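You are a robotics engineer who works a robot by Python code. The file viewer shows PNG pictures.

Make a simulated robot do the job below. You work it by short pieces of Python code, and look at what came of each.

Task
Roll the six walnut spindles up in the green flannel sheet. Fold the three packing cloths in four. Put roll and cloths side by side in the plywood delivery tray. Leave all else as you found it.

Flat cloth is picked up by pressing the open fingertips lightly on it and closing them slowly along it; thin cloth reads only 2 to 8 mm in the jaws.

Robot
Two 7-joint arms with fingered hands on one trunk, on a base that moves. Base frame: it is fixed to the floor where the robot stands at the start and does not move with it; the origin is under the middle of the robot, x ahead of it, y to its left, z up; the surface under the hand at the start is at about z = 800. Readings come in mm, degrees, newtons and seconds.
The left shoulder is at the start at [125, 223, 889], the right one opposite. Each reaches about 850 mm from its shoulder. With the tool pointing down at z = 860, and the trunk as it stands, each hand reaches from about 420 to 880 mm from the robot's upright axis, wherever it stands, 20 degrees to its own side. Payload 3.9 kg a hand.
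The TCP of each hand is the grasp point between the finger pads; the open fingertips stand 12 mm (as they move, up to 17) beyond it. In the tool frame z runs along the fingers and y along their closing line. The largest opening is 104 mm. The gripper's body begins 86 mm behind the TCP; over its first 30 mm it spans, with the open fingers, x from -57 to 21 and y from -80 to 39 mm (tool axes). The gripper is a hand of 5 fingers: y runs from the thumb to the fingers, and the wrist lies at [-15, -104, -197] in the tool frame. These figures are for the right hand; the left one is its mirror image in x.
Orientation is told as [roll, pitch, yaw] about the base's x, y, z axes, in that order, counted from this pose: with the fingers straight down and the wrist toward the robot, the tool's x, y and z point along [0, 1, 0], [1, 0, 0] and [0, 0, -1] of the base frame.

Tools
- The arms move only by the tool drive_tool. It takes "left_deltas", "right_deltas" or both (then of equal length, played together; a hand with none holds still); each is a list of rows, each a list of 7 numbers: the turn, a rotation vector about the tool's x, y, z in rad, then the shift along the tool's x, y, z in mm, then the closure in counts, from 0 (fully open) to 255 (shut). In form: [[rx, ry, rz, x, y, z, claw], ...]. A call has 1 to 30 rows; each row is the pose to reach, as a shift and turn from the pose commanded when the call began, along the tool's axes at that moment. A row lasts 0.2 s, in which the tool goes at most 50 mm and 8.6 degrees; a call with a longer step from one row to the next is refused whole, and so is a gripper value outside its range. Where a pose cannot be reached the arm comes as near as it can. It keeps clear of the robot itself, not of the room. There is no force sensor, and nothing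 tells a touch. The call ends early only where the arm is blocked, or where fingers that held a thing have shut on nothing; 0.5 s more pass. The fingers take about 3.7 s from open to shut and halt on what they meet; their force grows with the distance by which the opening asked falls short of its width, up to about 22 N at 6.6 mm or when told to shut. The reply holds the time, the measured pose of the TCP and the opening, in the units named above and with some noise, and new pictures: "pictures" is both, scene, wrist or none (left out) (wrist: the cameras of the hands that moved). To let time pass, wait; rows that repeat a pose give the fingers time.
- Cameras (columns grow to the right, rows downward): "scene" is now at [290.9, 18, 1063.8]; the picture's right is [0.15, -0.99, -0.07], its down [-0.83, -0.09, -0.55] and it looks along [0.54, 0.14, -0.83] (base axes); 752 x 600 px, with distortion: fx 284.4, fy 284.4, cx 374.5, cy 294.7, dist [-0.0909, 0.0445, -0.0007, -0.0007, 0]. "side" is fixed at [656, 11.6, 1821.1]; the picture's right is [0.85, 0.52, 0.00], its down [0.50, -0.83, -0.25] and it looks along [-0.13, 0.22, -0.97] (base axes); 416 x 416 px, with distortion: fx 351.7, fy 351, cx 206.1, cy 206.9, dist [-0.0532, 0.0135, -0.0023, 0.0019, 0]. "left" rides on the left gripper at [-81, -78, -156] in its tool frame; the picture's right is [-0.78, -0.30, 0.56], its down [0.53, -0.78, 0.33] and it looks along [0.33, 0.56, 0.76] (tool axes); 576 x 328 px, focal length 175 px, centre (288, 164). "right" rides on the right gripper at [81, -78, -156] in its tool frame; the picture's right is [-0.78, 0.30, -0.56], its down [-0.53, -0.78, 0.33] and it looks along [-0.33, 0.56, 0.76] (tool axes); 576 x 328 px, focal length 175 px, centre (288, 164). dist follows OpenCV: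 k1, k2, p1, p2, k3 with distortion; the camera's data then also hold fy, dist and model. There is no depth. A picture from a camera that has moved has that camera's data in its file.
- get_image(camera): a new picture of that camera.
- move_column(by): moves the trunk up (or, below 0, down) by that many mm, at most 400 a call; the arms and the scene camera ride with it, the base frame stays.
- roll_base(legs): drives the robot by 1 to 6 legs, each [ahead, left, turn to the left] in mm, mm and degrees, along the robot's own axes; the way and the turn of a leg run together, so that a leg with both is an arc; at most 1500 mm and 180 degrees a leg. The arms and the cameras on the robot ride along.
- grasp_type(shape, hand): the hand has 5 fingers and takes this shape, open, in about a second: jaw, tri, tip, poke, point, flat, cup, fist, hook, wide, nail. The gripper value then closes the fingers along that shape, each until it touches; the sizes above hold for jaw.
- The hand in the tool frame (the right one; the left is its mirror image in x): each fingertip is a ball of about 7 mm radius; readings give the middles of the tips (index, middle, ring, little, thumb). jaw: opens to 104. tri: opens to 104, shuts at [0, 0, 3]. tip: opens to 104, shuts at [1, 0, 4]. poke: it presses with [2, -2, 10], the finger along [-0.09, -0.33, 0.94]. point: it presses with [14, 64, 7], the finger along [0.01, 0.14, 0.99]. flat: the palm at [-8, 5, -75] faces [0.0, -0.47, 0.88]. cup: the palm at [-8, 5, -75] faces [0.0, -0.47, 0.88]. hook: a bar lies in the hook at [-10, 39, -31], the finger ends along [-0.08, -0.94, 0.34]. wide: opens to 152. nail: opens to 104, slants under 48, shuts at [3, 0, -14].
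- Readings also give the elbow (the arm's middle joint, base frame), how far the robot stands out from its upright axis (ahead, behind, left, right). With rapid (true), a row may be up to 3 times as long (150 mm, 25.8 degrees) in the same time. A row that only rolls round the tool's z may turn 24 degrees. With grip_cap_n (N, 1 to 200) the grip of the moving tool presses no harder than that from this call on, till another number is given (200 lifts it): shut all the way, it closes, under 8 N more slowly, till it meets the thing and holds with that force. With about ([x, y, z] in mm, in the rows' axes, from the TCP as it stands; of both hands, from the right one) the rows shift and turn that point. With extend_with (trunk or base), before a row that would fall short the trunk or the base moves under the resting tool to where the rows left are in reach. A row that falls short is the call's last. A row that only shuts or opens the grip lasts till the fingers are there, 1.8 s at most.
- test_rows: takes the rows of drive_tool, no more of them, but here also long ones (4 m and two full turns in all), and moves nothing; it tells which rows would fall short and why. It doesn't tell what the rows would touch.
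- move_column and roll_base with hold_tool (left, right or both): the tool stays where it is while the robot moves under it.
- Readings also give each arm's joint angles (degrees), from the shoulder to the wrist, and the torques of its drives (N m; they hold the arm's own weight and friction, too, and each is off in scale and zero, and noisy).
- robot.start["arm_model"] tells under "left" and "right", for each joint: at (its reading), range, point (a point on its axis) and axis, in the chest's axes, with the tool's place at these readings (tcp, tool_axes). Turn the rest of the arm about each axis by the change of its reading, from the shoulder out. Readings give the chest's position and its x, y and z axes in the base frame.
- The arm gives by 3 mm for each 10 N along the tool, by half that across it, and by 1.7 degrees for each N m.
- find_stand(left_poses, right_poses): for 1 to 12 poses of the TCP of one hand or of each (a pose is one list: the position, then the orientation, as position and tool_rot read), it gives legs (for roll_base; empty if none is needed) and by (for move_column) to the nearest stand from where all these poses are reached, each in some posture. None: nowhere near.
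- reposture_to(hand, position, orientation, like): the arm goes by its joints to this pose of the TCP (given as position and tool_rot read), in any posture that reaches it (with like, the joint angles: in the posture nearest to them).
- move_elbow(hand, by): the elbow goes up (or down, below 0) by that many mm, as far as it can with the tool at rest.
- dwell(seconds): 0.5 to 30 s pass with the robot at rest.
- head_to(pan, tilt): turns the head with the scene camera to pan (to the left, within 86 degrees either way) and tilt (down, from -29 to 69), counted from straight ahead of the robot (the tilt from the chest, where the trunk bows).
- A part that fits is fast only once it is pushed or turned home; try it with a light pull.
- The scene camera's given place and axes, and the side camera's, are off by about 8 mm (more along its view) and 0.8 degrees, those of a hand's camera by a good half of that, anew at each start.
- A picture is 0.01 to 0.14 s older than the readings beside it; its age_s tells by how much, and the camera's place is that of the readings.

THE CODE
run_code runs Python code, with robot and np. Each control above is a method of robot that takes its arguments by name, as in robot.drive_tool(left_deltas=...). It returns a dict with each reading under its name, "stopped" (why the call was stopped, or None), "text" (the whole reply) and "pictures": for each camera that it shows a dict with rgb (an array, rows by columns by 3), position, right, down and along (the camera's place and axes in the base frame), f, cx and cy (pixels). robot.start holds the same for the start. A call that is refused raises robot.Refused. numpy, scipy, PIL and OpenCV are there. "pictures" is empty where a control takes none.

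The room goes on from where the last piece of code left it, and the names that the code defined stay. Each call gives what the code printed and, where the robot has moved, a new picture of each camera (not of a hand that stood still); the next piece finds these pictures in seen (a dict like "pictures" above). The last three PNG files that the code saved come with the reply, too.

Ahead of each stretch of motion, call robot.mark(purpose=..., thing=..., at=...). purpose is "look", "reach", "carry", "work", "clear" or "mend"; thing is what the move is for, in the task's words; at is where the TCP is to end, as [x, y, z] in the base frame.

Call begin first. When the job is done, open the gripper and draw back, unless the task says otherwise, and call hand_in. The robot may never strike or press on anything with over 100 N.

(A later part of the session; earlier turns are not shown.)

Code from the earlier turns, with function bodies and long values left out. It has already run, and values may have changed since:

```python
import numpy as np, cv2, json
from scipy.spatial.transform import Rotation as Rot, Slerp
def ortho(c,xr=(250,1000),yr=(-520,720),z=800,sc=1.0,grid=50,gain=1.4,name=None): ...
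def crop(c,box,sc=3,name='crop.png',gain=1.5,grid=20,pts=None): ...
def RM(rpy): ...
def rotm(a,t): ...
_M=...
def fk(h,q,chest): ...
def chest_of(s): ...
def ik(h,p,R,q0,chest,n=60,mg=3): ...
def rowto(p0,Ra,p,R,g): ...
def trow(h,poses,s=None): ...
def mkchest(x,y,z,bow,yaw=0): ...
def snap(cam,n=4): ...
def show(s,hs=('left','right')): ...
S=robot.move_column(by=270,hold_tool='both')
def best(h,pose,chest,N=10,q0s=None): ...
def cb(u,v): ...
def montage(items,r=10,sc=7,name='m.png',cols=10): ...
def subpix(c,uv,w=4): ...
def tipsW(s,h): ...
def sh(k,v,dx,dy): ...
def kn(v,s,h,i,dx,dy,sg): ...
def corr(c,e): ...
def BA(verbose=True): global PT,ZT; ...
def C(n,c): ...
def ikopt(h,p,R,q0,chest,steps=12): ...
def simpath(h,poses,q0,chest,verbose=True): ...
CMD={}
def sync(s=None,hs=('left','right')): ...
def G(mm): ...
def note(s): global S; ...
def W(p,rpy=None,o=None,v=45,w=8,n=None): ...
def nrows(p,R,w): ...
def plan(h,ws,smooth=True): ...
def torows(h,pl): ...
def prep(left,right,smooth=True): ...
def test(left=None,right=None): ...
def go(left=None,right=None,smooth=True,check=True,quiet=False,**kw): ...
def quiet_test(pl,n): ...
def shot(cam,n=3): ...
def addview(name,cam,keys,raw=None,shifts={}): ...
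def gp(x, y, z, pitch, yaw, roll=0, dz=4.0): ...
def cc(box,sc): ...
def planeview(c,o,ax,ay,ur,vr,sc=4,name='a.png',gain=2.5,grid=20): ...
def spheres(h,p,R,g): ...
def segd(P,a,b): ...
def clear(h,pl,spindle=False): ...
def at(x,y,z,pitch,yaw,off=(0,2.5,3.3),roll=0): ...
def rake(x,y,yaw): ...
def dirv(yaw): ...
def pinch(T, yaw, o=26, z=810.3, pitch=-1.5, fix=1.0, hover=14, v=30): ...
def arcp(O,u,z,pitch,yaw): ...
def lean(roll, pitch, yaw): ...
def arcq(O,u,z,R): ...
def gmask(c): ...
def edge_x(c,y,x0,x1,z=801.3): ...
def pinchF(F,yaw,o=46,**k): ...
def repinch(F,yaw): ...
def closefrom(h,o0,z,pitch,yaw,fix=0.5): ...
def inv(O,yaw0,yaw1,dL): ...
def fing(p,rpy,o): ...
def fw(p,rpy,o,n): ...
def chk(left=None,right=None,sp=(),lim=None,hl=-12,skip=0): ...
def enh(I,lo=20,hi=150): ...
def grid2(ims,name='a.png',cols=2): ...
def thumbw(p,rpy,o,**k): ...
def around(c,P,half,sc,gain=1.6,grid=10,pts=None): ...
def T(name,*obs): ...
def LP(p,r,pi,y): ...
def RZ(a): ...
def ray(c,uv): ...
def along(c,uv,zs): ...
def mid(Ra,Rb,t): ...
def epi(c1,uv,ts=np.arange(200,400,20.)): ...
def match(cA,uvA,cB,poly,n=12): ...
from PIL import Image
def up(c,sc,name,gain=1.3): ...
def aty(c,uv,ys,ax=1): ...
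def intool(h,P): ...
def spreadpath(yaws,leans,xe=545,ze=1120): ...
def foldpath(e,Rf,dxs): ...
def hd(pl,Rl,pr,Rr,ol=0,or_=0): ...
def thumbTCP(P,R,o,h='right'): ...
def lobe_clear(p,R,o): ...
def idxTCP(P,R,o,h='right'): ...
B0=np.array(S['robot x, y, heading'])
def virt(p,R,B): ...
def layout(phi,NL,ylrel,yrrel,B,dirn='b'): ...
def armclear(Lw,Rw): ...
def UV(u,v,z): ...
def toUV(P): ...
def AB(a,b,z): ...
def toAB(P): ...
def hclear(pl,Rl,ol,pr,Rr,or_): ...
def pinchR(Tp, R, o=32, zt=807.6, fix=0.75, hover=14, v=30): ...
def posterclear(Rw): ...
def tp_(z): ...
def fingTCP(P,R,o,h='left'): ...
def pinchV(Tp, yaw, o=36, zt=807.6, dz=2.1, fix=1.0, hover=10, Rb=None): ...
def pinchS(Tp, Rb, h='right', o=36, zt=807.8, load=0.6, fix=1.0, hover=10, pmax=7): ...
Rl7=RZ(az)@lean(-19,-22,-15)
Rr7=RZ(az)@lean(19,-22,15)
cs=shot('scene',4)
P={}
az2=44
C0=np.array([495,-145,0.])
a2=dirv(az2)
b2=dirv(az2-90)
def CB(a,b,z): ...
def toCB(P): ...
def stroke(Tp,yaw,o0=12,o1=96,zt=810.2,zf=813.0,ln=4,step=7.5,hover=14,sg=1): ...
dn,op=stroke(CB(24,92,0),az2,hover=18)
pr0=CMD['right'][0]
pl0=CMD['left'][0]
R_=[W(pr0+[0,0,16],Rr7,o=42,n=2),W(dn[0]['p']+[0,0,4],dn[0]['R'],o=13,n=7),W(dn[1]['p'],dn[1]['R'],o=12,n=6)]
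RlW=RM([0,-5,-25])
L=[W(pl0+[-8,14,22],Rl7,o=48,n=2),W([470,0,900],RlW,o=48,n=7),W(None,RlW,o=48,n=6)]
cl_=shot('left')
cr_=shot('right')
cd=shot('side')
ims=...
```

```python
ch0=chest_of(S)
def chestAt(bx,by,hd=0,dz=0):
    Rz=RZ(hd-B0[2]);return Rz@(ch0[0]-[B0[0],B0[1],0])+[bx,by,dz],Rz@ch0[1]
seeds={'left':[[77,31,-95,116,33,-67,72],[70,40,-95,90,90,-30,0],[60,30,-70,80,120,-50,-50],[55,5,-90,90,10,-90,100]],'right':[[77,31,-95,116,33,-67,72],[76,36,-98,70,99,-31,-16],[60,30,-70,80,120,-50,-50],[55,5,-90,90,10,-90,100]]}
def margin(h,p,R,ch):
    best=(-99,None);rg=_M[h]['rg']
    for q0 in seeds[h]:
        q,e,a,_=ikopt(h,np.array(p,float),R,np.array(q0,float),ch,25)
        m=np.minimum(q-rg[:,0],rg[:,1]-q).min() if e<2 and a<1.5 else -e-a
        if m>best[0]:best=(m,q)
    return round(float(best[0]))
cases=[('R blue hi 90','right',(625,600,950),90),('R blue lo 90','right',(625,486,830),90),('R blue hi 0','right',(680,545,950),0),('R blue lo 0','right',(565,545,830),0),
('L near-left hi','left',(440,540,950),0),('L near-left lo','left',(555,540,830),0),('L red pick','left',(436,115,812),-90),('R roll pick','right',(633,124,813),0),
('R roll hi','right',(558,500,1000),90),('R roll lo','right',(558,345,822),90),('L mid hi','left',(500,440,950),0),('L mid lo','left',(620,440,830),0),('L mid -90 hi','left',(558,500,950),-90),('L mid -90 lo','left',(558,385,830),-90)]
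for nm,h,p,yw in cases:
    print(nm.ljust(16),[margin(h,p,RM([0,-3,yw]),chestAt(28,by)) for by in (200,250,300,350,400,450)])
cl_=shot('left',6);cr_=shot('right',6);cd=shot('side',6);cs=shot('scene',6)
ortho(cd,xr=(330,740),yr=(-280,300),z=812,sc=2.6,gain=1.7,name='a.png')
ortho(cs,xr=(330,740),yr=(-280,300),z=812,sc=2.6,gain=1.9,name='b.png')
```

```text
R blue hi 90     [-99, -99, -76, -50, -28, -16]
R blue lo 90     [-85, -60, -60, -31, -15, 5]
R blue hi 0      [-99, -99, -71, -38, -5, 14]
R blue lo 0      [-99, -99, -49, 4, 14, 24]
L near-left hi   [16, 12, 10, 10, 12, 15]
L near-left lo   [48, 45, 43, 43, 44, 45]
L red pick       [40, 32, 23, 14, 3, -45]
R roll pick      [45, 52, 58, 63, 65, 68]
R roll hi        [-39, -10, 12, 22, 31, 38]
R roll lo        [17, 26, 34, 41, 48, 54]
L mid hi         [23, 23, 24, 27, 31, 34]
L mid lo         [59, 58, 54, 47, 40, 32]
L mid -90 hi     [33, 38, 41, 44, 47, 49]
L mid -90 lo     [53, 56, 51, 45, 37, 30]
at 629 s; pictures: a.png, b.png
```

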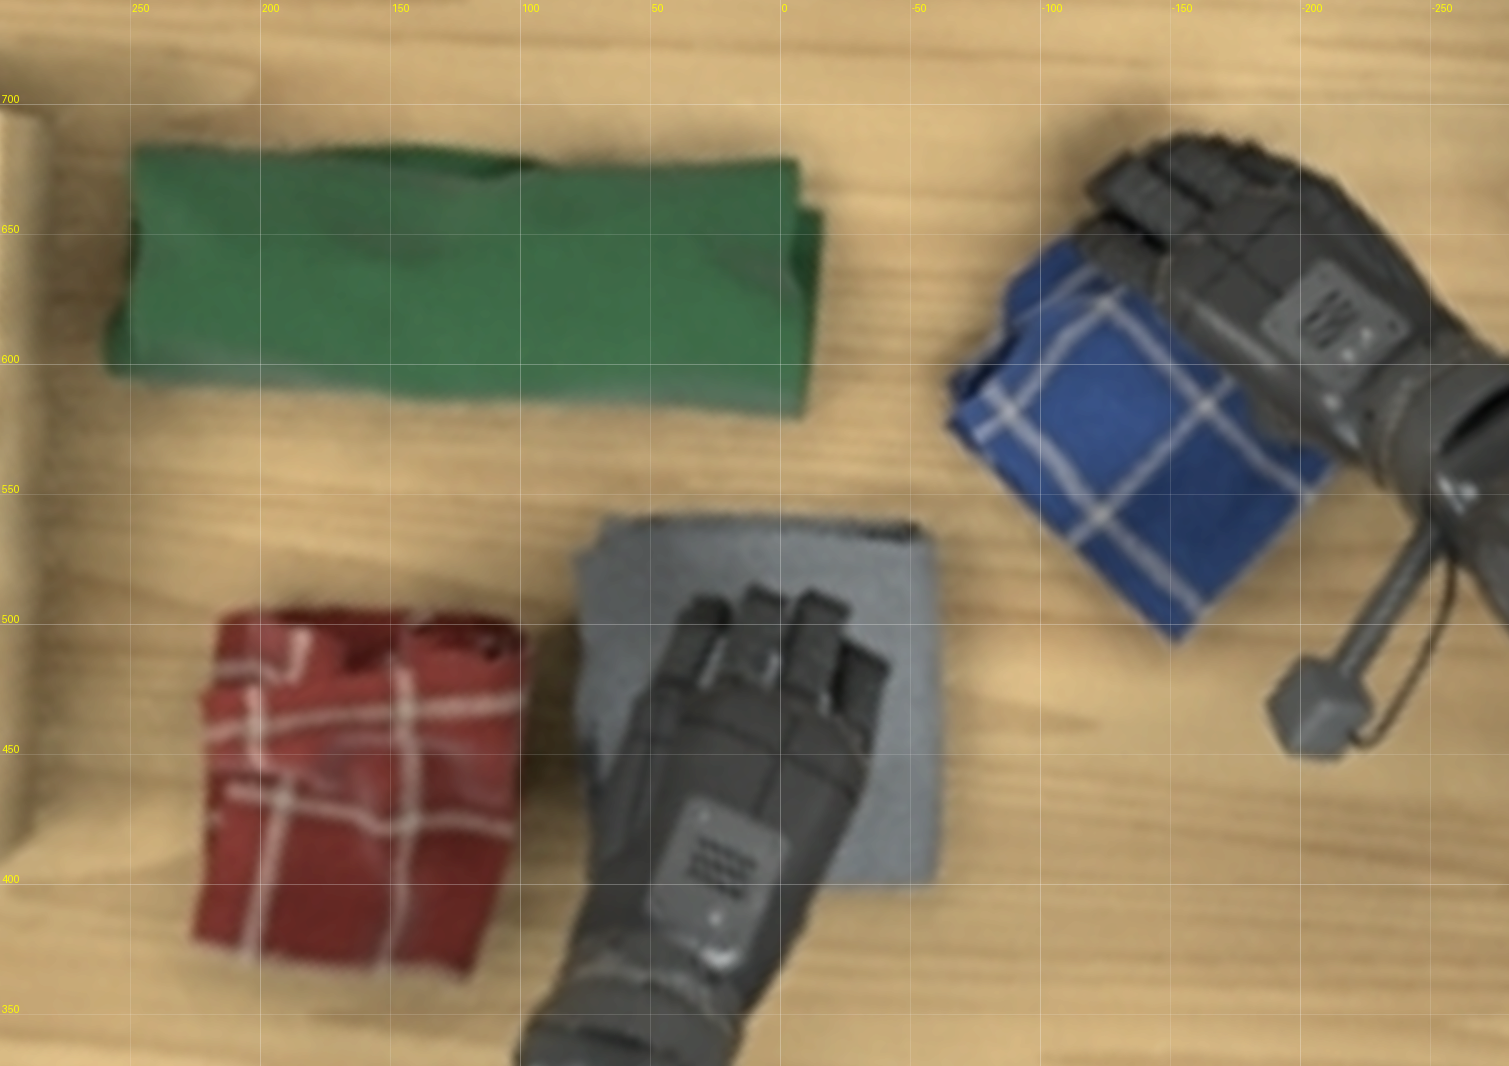

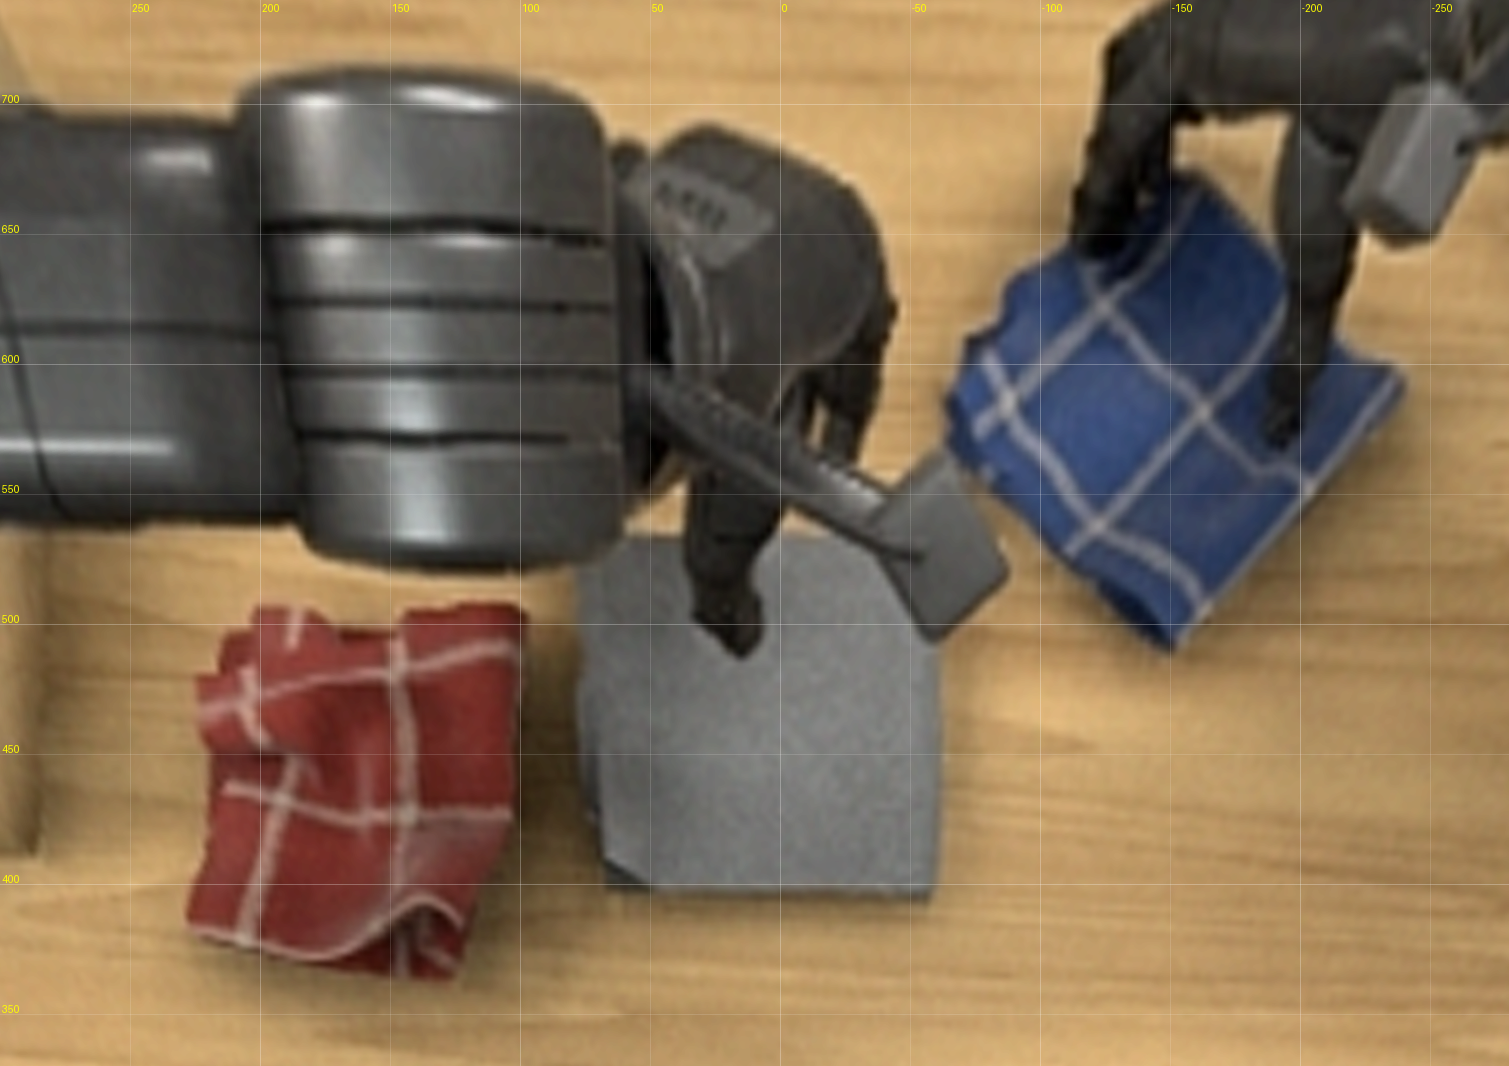

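```python
def pinchS(Tp,Rb,h='right',o=36,zt=807.8,load=0.6,fix=1.0,hover=10,pmax=7,pmin=3,oend=0):
    d=Rb[:,0].copy();d[2]=0;d/=np.linalg.norm(d);sg=1 if h=='right' else -1
    def pose(oi):
        for pt in np.arange(pmin,-pmax-.01,-0.1):
            R=Rb@RM([0,pt,0]);f=(R@np.array([[6*sg,oi/2+7.5,3.9],[-11*sg,oi/2+7.5,4.1],[-28*sg,oi/2+7.5,0.4]]).T)[2].min();t=(R@np.array([0,-oi/2-7.5,2.8]))[2]
            if t<=f-load:break
        return thumbTCP(np.array([Tp[0],Tp[1],zt])+d*(o-oi)*fix,R,oi),R
    p0,R0=pose(o);down=[W(p0+[0,0,hover],R0,o=o,v=30),W(p0,R0,o=o,v=7)]
    n=int(np.ceil((o-oend)/5.0));cl=[]
    for i in range(1,n+1):
        oi=o+(oend-o)*i/n;p,R=pose(oi);cl.append(W(p,R,o=oi,n=1))
    cl.append(W(p,R,o=0,n=3))
    return down,cl
cases=[('R far-right hi','right',(684,366,950),0),('R far-right hi','right',(650,366,1030),10),('R far-right lo','right',(570,366,830),0),('L near-right hi','left',(432,372,950),0),('L near-right hi2','left',(460,372,1030),-15),('L near-right lo','left',(550,372,830),0),
('L roll pick','left',(633,124,813),0),('L roll up','left',(620,124,1000),-10),('L roll hi','left',(558,400,1000),-90),('L roll lo','left',(558,570,822),-90),('L red pick','left',(436,115,812),-90),('L red up','left',(480,140,1030),-90),('L mid hi','left',(622,540,950),-90),('L mid lo','left',(622,420,830),-90)]
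for nm,h,p,yw in cases:
    print(nm.ljust(16),[margin(h,p,RM([0,-3,yw]),chestAt(28,by)) for by in (240,270,300,330,360)])
dr,clr=pinchS(CB(-24,66,0),RZ(46),'right',o=32,zt=808.3,load=2.2,fix=1,hover=24,pmax=8,oend=4)
dl,cll=pinchS([468,-31],RZ(-90),'left',o=32,zt=810.7,load=-2.4,fix=0,hover=24,pmin=5,oend=4)
pr0,Rr0,_=CMD['right']
R_=[W(pr0+a2*6+[0,0,5],Rr0,o=103,n=3),W(pr0+a2*8+[0,0,34],Rr0,o=92,n=3),W(dr[0]['p']+[0,0,6],dr[0]['R'],o=36,n=10),W(dr[0]['p'],dr[0]['R'],o=32,n=2)]
L=[W(None,RlW,o=46,n=3),W(dl[0]['p']+[0,6,14],dl[0]['R'],o=34,n=13),W(dl[0]['p'],dl[0]['R'],o=32,n=2)]
ok=chk(L,R_);print(armclear(L,R_));print(posterclear(R_))
```

```text
R far-right hi   [5, 13, 19, 25, 30]
R far-right hi   [16, 22, 27, 32, 37]
R far-right lo   [18, 23, 28, 34, 39]
L near-right hi  [11, 13, 15, 18, 22]
L near-right hi2 [16, 17, 19, 21, 24]
L near-right lo  [43, 45, 43, 42, 41]
L roll pick      [9, -4, -28, -48, -74]
L roll up        [20, 14, 8, -13, -34]
L roll hi        [41, 42, 44, 45, 47]
L roll lo        [41, 44, 46, 49, 51]
L red pick       [33, 28, 23, 17, 11]
L red up         [37, 32, 27, 22, 16]
L mid hi         [24, 28, 31, 33, 35]
L mid lo         [27, 30, 31, 30, 29]
left {'tray': (233.8, 12), 'wall': (273.0, 8), 'table': (24.7, 18)}
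right {'tray': (379.0, 3), 'wall': (97.8, 3), 'table': (3.0, 1)}
hands 62 
18 rows: every row is in reach
([189, 188, 188, 186, 184, 183, 180, 177, 176, 174, 173, 172, 172, 173, 173, 174, 173, 173], {'left': [67, 20, -84, 84, 86, -54, -33], 'right': [59, 51, -76, 95, 73, -39, -5]})
[84, 85, 85, 89, 93, 96, 95, 94, 94, 95, 96, 98, 100, 103, 107, 110, 109, 108]
at 629 s; pictures: scene, side
```

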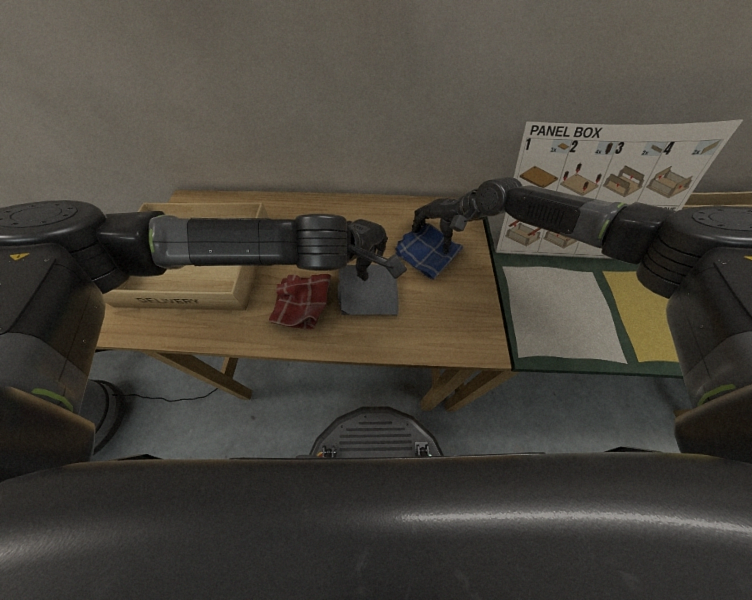

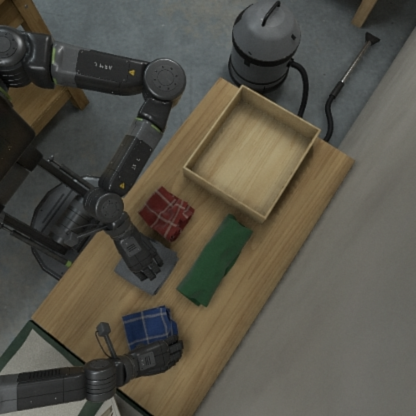

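```python
robot.mark(purpose='reach',thing='blue and grey packing cloths, by their creases',at=dr[1]['p'].tolist())
s=go(L,R_)
cl_=shot('left');cr_=shot('right');cd=shot('side');cs=shot('scene')
ptr=[CB(-24,66,801),CB(23,66,812),CB(-9,66,808)];ptl=[[468,-31,812],[468,-78,801],[468,-62,808]]
ims=[around(cl_,ptl[2],90,4,gain=2.0,pts=ptl),around(cr_,ptr[2],90,4,gain=2.0,pts=ptr),ortho(cd,xr=(380,700),yr=(-260,100),z=810,sc=2,gain=1.7),ortho(cs,xr=(380,700),yr=(-260,100),z=810,sc=2,gain=1.9)]
grid2(ims,'a.png')
```

```text
left t 633.2 [468.7, -53.7, 836.4] err [ 0.7  0.9 -0.5] [-0.1, 1.0, -89.7] open 32.4 q [80, 20, -103, 85, 100, -40, -33] tq [17.76, -0.31, 6.92, 0.52, 0.14, 0.79, 0.1]
right t 633.2 [540.8, -192.1, 837.1] err [1.1 0.3 0.3] [0.1, -4.1, 45.9] open 32.2 q [82, 51, -107, 95, 79, -25, 2] tq [20.45, 1.22, 6.41, 0.6, -0.15, 1.12, -0.03]
at 633 s; pictures: scene, right, left, side, a.png
```

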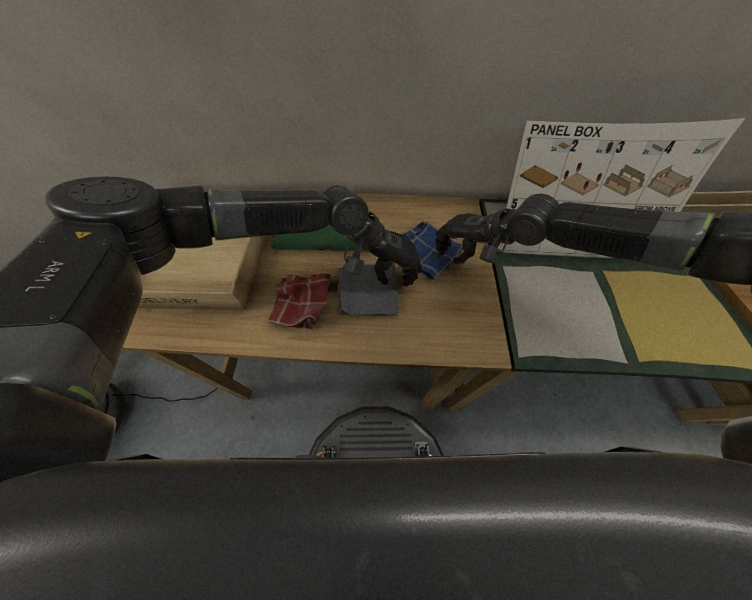

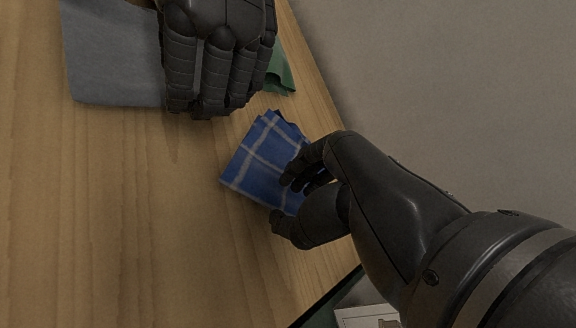

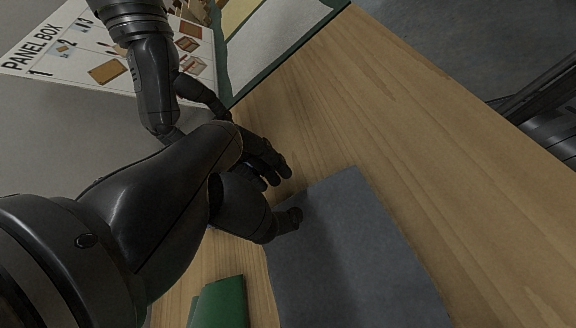

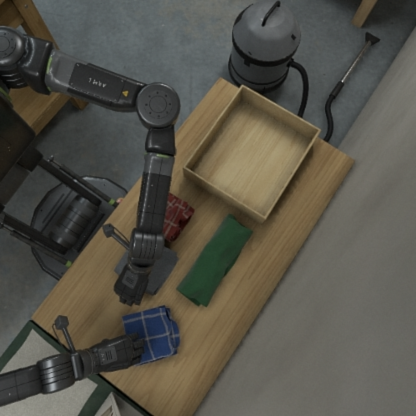

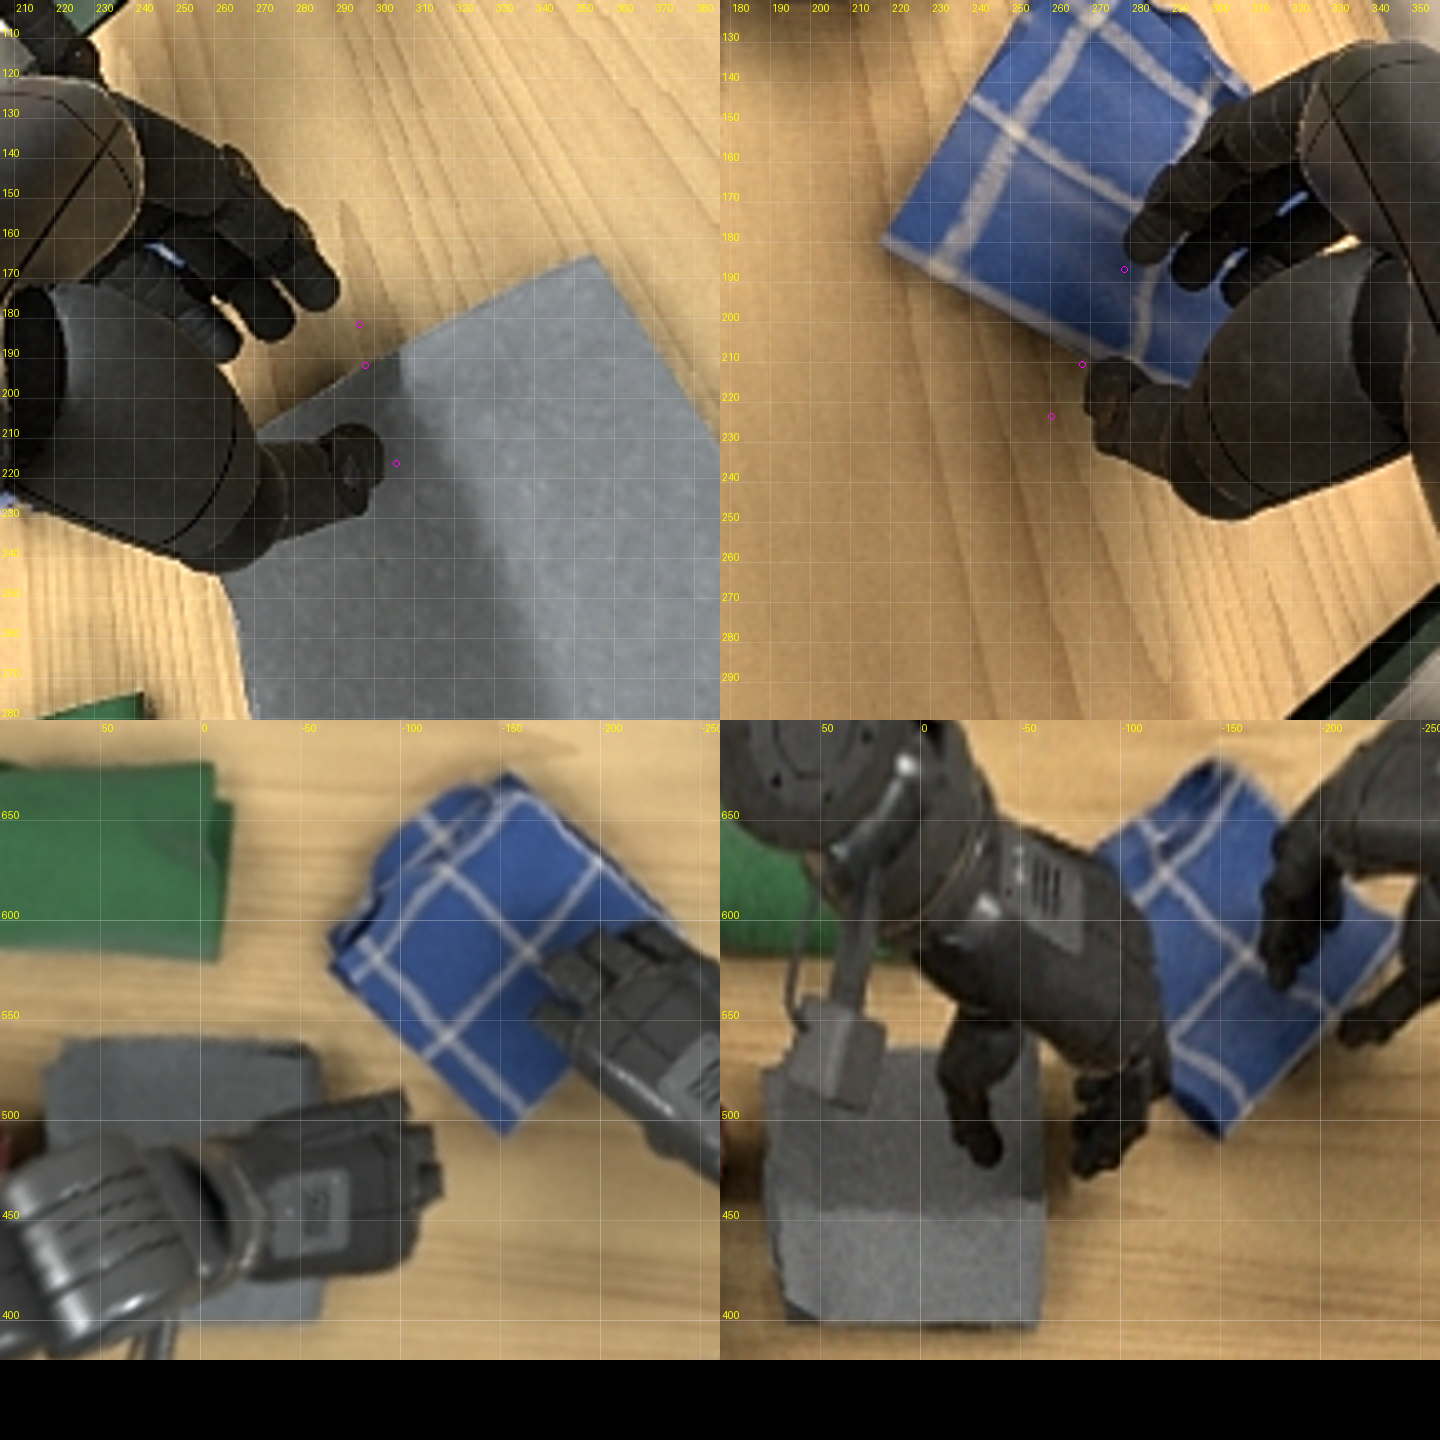

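```python
dr,clr=pinchS(CB(-20,66,0),RZ(46),'right',o=32,zt=808.3,load=2.2,fix=1,hover=8,pmax=8,oend=4)
dl,cll=pinchS([468,-30],RZ(-90),'left',o=32,zt=810.7,load=-2.4,fix=0,hover=8,pmin=5,oend=4)
s=go(dl,dr)
print(toCB(tipsW(S,'right')),tipsW(S,'left').round(1))
s=go(cll,clr,smooth=False,grip_cap_n=12)
cl_=shot('left');cr_=shot('right');cs=shot('scene')
ims=[around(cl_,CMD['left'][0],70,5,gain=2.2),around(cr_,CMD['right'][0],70,5,gain=2.2),around(cs,CMD['left'][0],35,10,gain=2.2),around(cr_,CMD['left'][0],70,5,gain=2.2)]
grid2(ims,'a.png');print(S['left_fingertips'],S['right_fingertips'])
```

```text
left t 634.2 [468.7, -53.7, 813.5] err [ 0.7 -0.1  0.6] [-0.1, 1.1, -90.2] open 32.2 q [78, 19, -103, 83, 100, -39, -36] tq [16.35, -0.73, 6.57, 0.14, 0.14, 0.48, 0.01]
right t 634.2 [543.4, -189.2, 813.7] err [0.8 0.5 0.9] [0.0, -4.1, 45.8] open 33.1 q [79, 49, -107, 92, 79, -23, 2] tq [19.33, 0.79, 5.6, 0.06, -0.08, 0.8, -0.16]
[[ 27.7  58.4 812. ]
 [ 27.8  75.8 811.6]
 [ 28.7  91.9 815.7]
 [ 30.3 107.6 827.7]
 [-20.3  65.5 808.3]] [[462.  -76.3 808.7]
 [479.9 -76.8 808.9]
 [495.5 -78.5 812.9]
 [511.7 -79.1 824.5]
 [469.5 -31.1 810.6]]
left t 636.9 [468.6, -39.0, 813.3] err [0.6 0.6 0.5] [-0.2, 3.1, -90.2] open 2.3 q [78, 20, -104, 84, 99, -41, -35] tq [16.85, -0.33, 6.4, 0.26, 0.13, 0.53, 0.02]
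right t 636.9 [552.3, -179.5, 813.2] err [0.1 0.2 0.9] [-0.1, -8.1, 45.9] open 10.1 q [77, 49, -106, 91, 78, -18, 1] tq [20.12, 1.68, 5.91, 0.37, -0.09, 0.81, -0.07]
[[-6.5, 6.5, 3.3], [11.4, 6.7, 3.4], [28.2, 1.7, 1.3], [42.8, 2.6, -12.1], [0.3, -9.0, 1.6]] [[5.8, 11.4, 2.9], [-11.1, 10.2, 3.2], [-26.8, 6.7, -0.1], [-43.4, 9.6, -11.6], [1.2, -4.4, 0.5]]
at 637 s; pictures: scene, right, left, side, a.png
```

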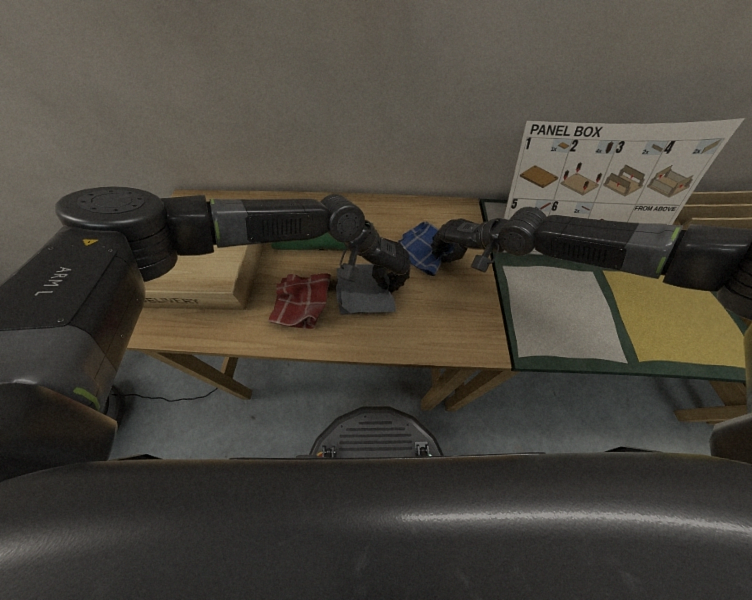

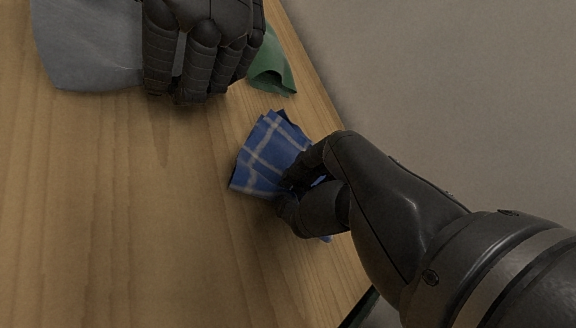

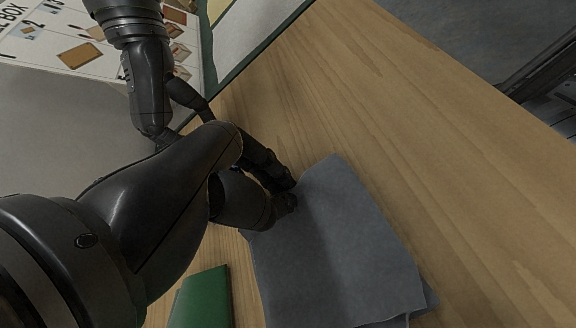

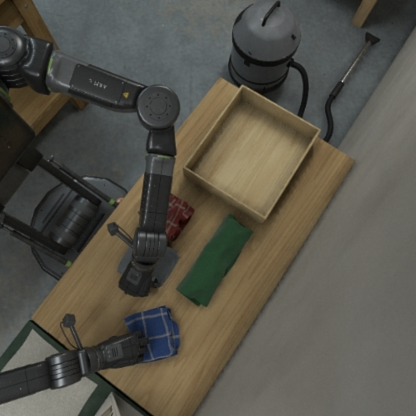

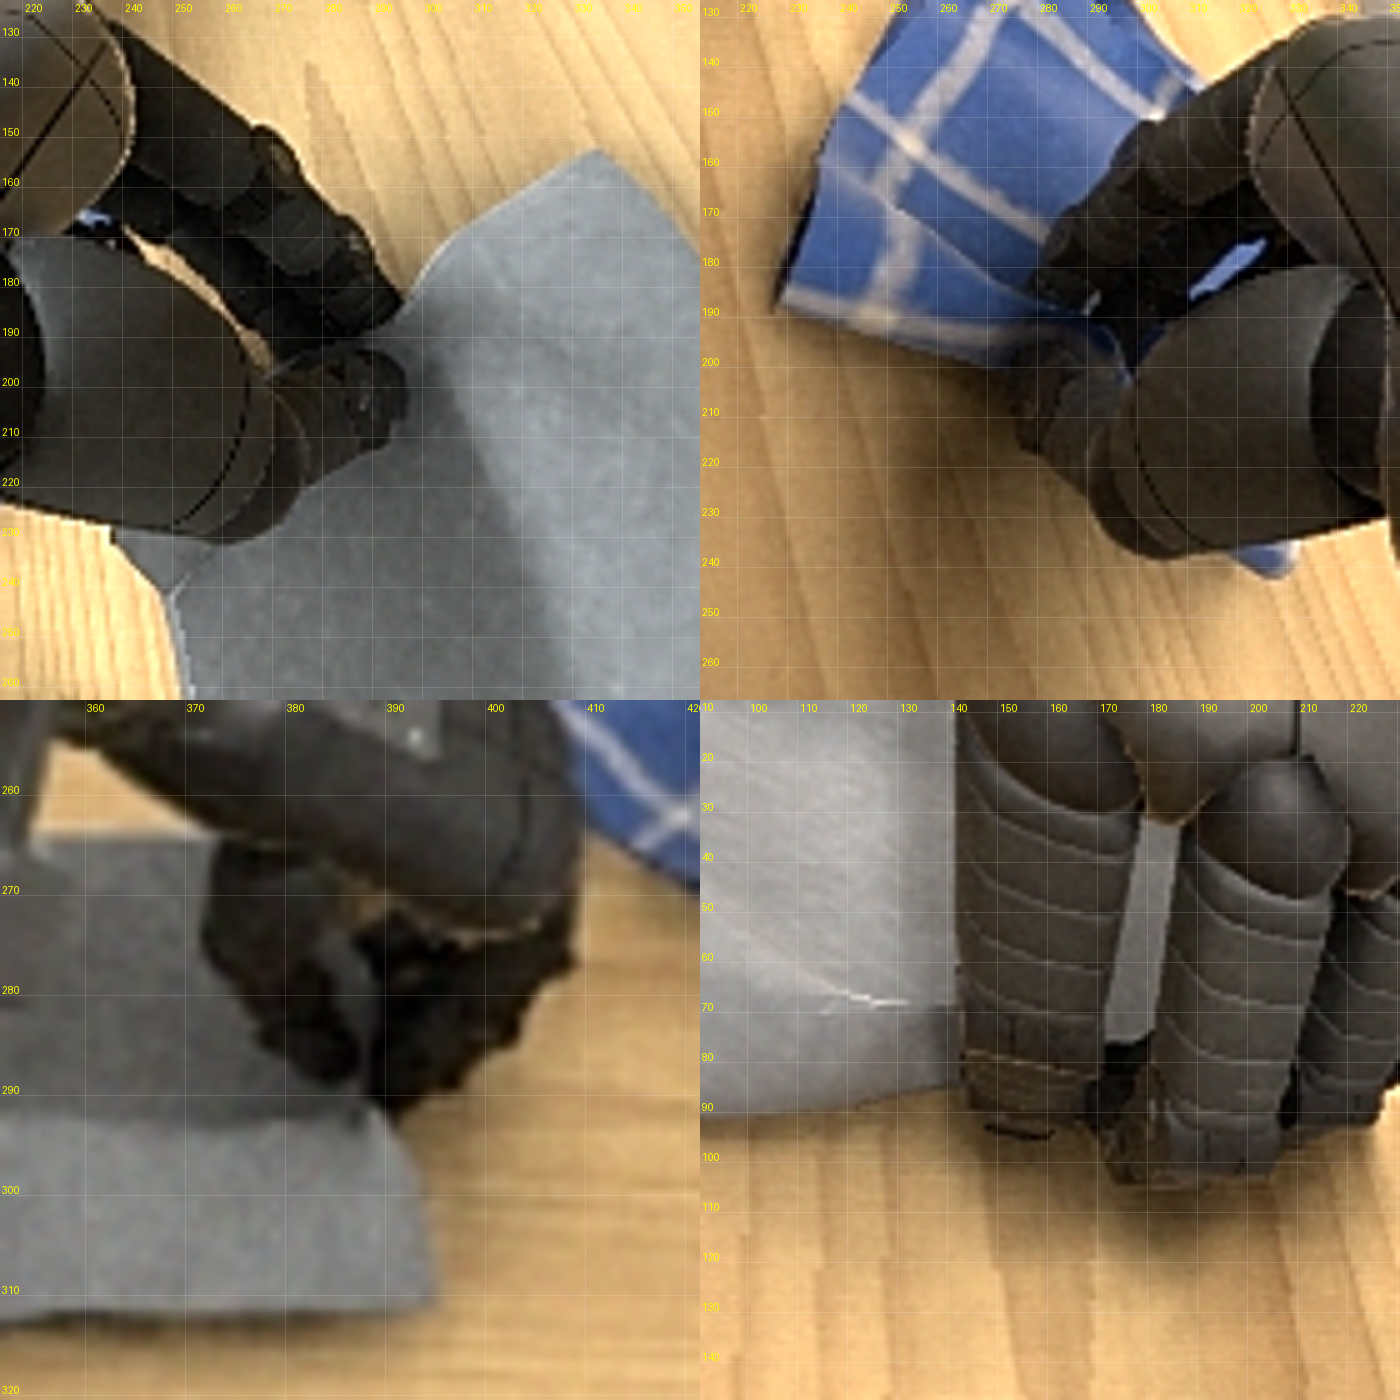

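```python
pl0,Rl0,_=CMD['left'];pr0,Rr0,_=CMD['right']
RlC=RM([0,0,-90]);RrC=RM([0,-3,44])
L=[W(pl0+[0,2,14],Rl0,o=0,n=3),W(pl0+[0,14,62],RlC,o=0,n=4)]
R_=[W(pr0+a2*2+[0,0,14],Rr0,o=0,n=3),W(pr0+a2*14+[0,0,62],RrC,o=0,n=4)]
robot.mark(purpose='carry',thing='blue and grey packing cloths to the delivery tray',at=[570,366,830])
s=go(L,R_)
cl_=shot('left');cr_=shot('right');cs=shot('scene');cd=shot('side')
ims=[around(cl_,CMD['left'][0]+[0,30,-30],100,3.5,gain=2.2),around(cr_,CMD['right'][0]+[10,10,-30],70,5,gain=2.2),crop(cs,(325,200,485,330),4.4,None,2.2,20),crop(cr_,(20,30,260,200),2.9,None,2.2,20)]
grid2(ims,'a.png');print(S['left_fingertips'],S['right_fingertips'])
```

```text
left t 639.0 [468.5, -24.8, 875.1] err [0.5 0.8 0.3] [0.1, -0.1, -90.2] open 2.2 q [83, 26, -101, 91, 102, -43, -34] tq [17.67, 0.32, 7.08, 0.32, 0.16, 0.81, 0.08]
right t 639.0 [562.9, -169.8, 874.4] err [0.6 0.2 0.1] [-0.1, -2.9, 44.0] open 8.8 q [86, 47, -105, 94, 79, -31, 8] tq [22.92, 0.1, 6.57, -0.18, -0.18, 1.01, -0.06]
[[-6.0, 7.4, 3.5], [11.4, 6.7, 3.4], [27.0, 0.6, 1.3], [42.8, 2.6, -12.1], [-0.1, -7.9, 2.3]] [[5.9, 10.7, 3.2], [-10.9, 9.3, 3.0], [-28.0, 7.0, -0.3], [-43.0, 7.6, -11.9], [1.2, -4.4, 0.5]]
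at 639 s; pictures: scene, right, left, side, a.png
```

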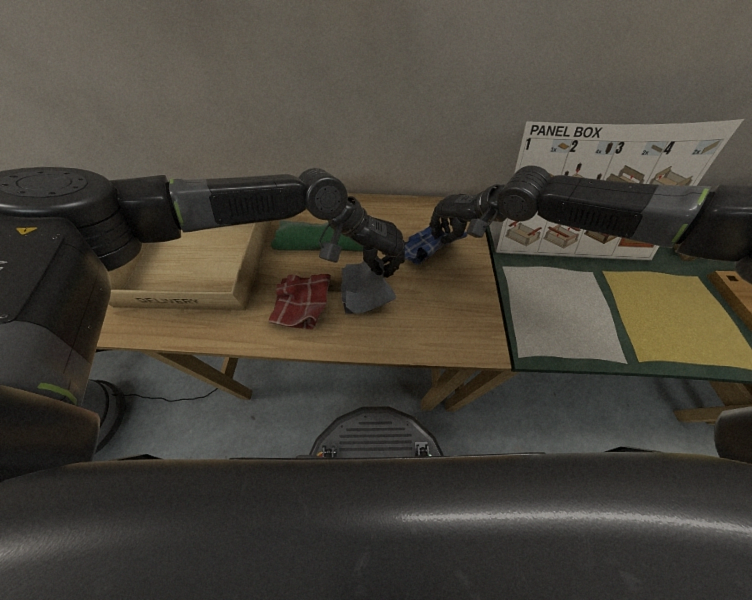

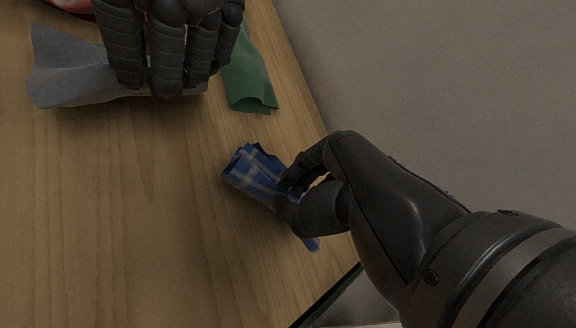

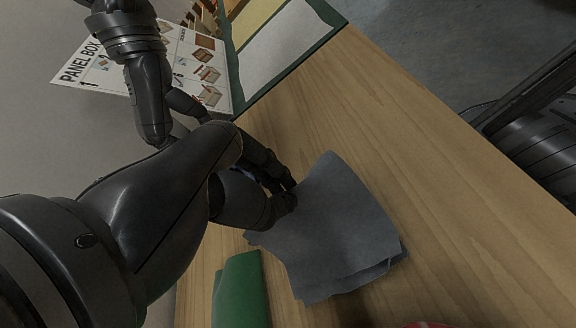

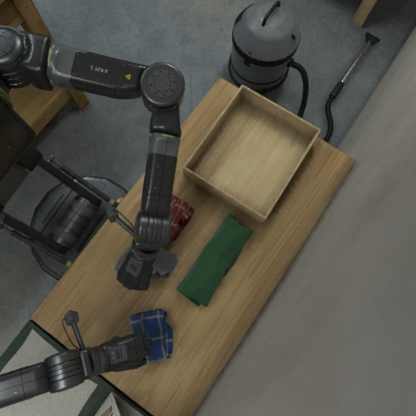

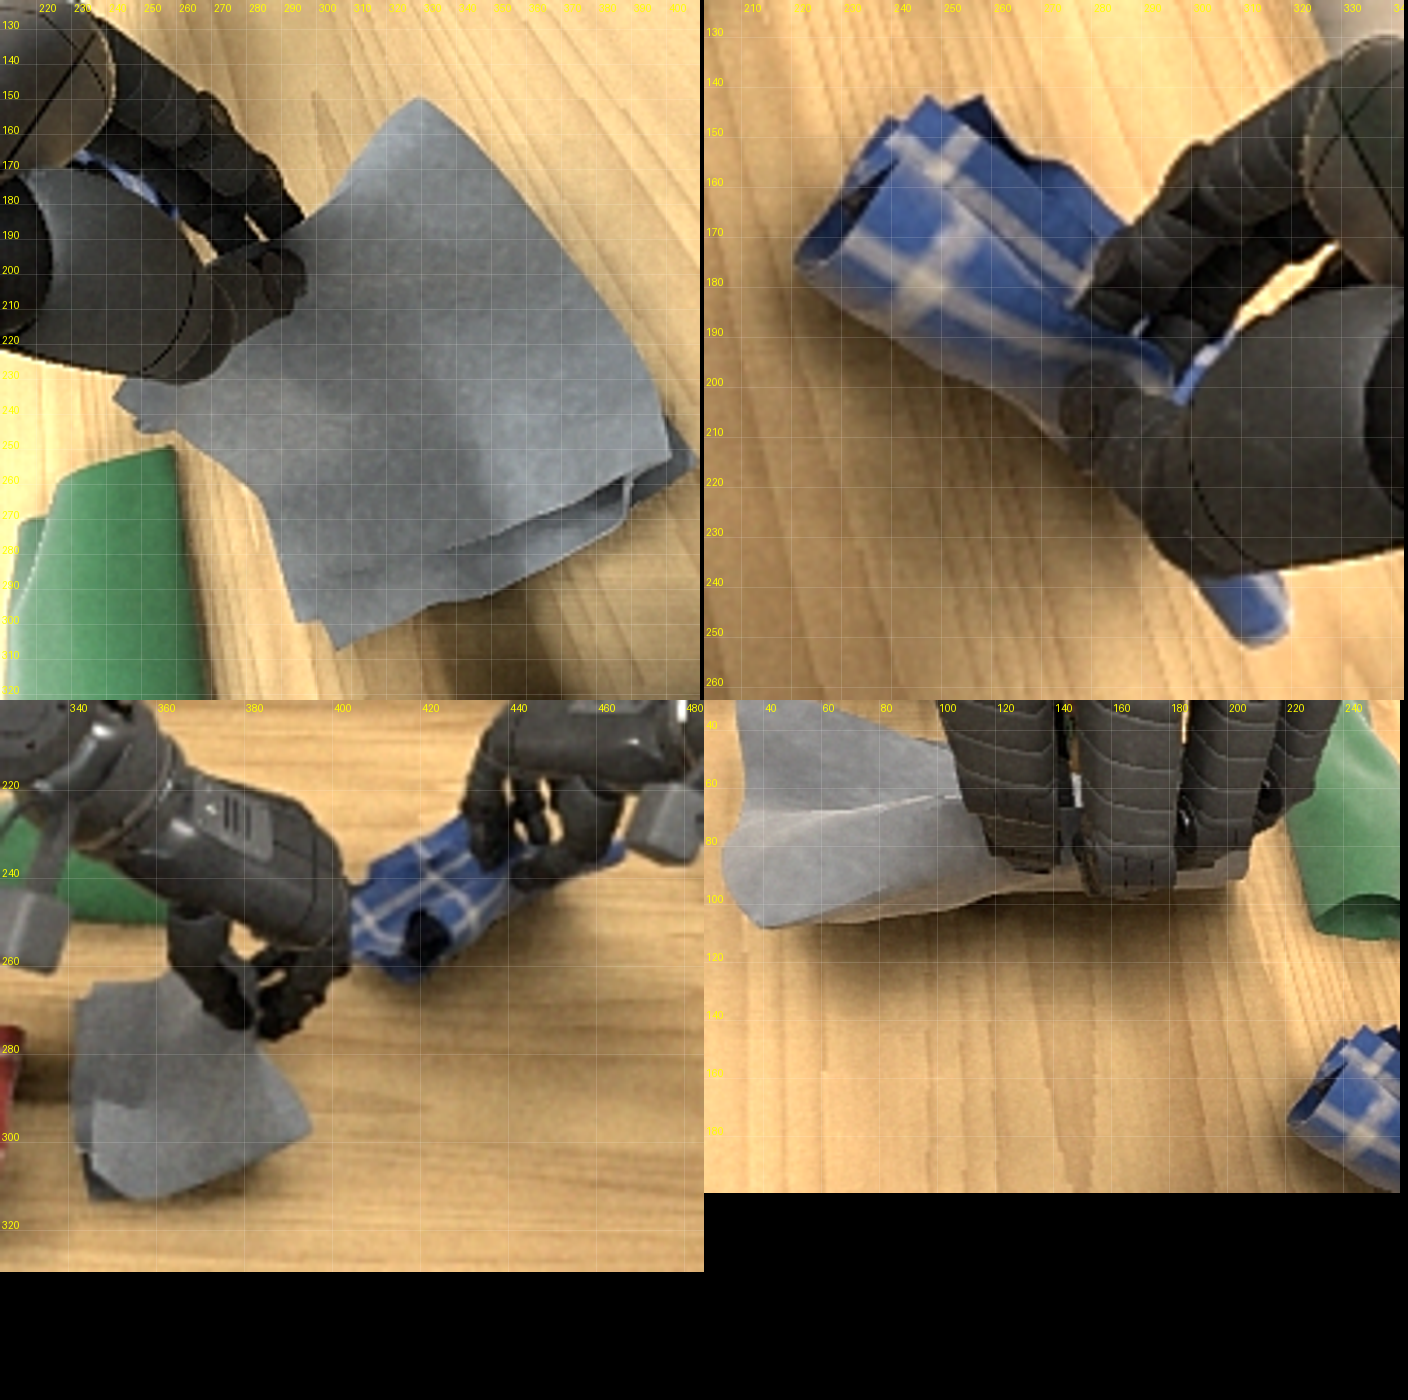

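```python
pl0=CMD['left'][0];pr0=CMD['right'][0]
RlT=RM([0,0,-10]);RrT=RM([0,-3,10])
L=[W(pl0+[0,50,80],RlC,o=0,n=5),W([470,60,1010],RM([0,0,-60]),o=0,n=5),W([470,105,1035],RlT,o=0,n=8)]
R_=[W(pr0+a2*36+[0,0,78],RrC,o=0,n=5),W([595,-140,1010],RM([0,-3,30]),o=0,n=5),W([600,-140,1035],RrT,o=0,n=8)]
ok=chk(L,R_);print(armclear(L,R_));print(posterclear(R_))
if ok:
    s=go(L,R_)
    cl_=shot('left');cr_=shot('right');cs=shot('scene');cd=shot('side')
    grid2([Image.fromarray(np.clip(c['rgb']*1.8,0,255).astype(np.uint8)).resize((1152,656),Image.LANCZOS) for c in (cl_,cr_)],'b.png',cols=1)
    crop(cs,(220,120,540,340),4.5,'a.png',2.0,20)
```

```text
left {'tray': (215.7, 18), 'wall': (280.2, 1), 'table': (71.2, 1)}
right {'tray': (410.7, 5), 'wall': (153.2, 10), 'table': (70.8, 1)}
hands 97 
18 rows: every row is in reach
([180, 184, 188, 193, 197, 201, 200, 199, 197, 194, 192, 188, 185, 181, 176, 172, 167, 162], {'left': [100, 45, -92, 124, 62, -77, 73], 'right': [91, 39, -85, 97, 60, -70, 53]})
[129, 135, 141, 146, 152, 157, 158, 159, 161, 163, 163, 162, 162, 163, 163, 163, 163, 163]
left t 644.1 [470.3, 106.3, 1034.7] err [ 0.3  1.3 -0.3] [0.2, 0.0, -10.1] open 2.2 q [111, 44, -105, 124, 64, -70, 77] tq [13.98, -0.98, 6.83, -1.64, -0.82, 0.19, 0.08]
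right t 644.1 [600.4, -138.8, 1034.9] err [ 0.4  1.2 -0.1] [0.0, -2.9, 10.3] open 8.6 q [105, 38, -103, 98, 66, -59, 59] tq [23.41, -0.59, 6.77, -2.03, -0.67, 0.63, -0.08]
at 645 s; pictures: scene, right, left, side, b.png, a.png
```

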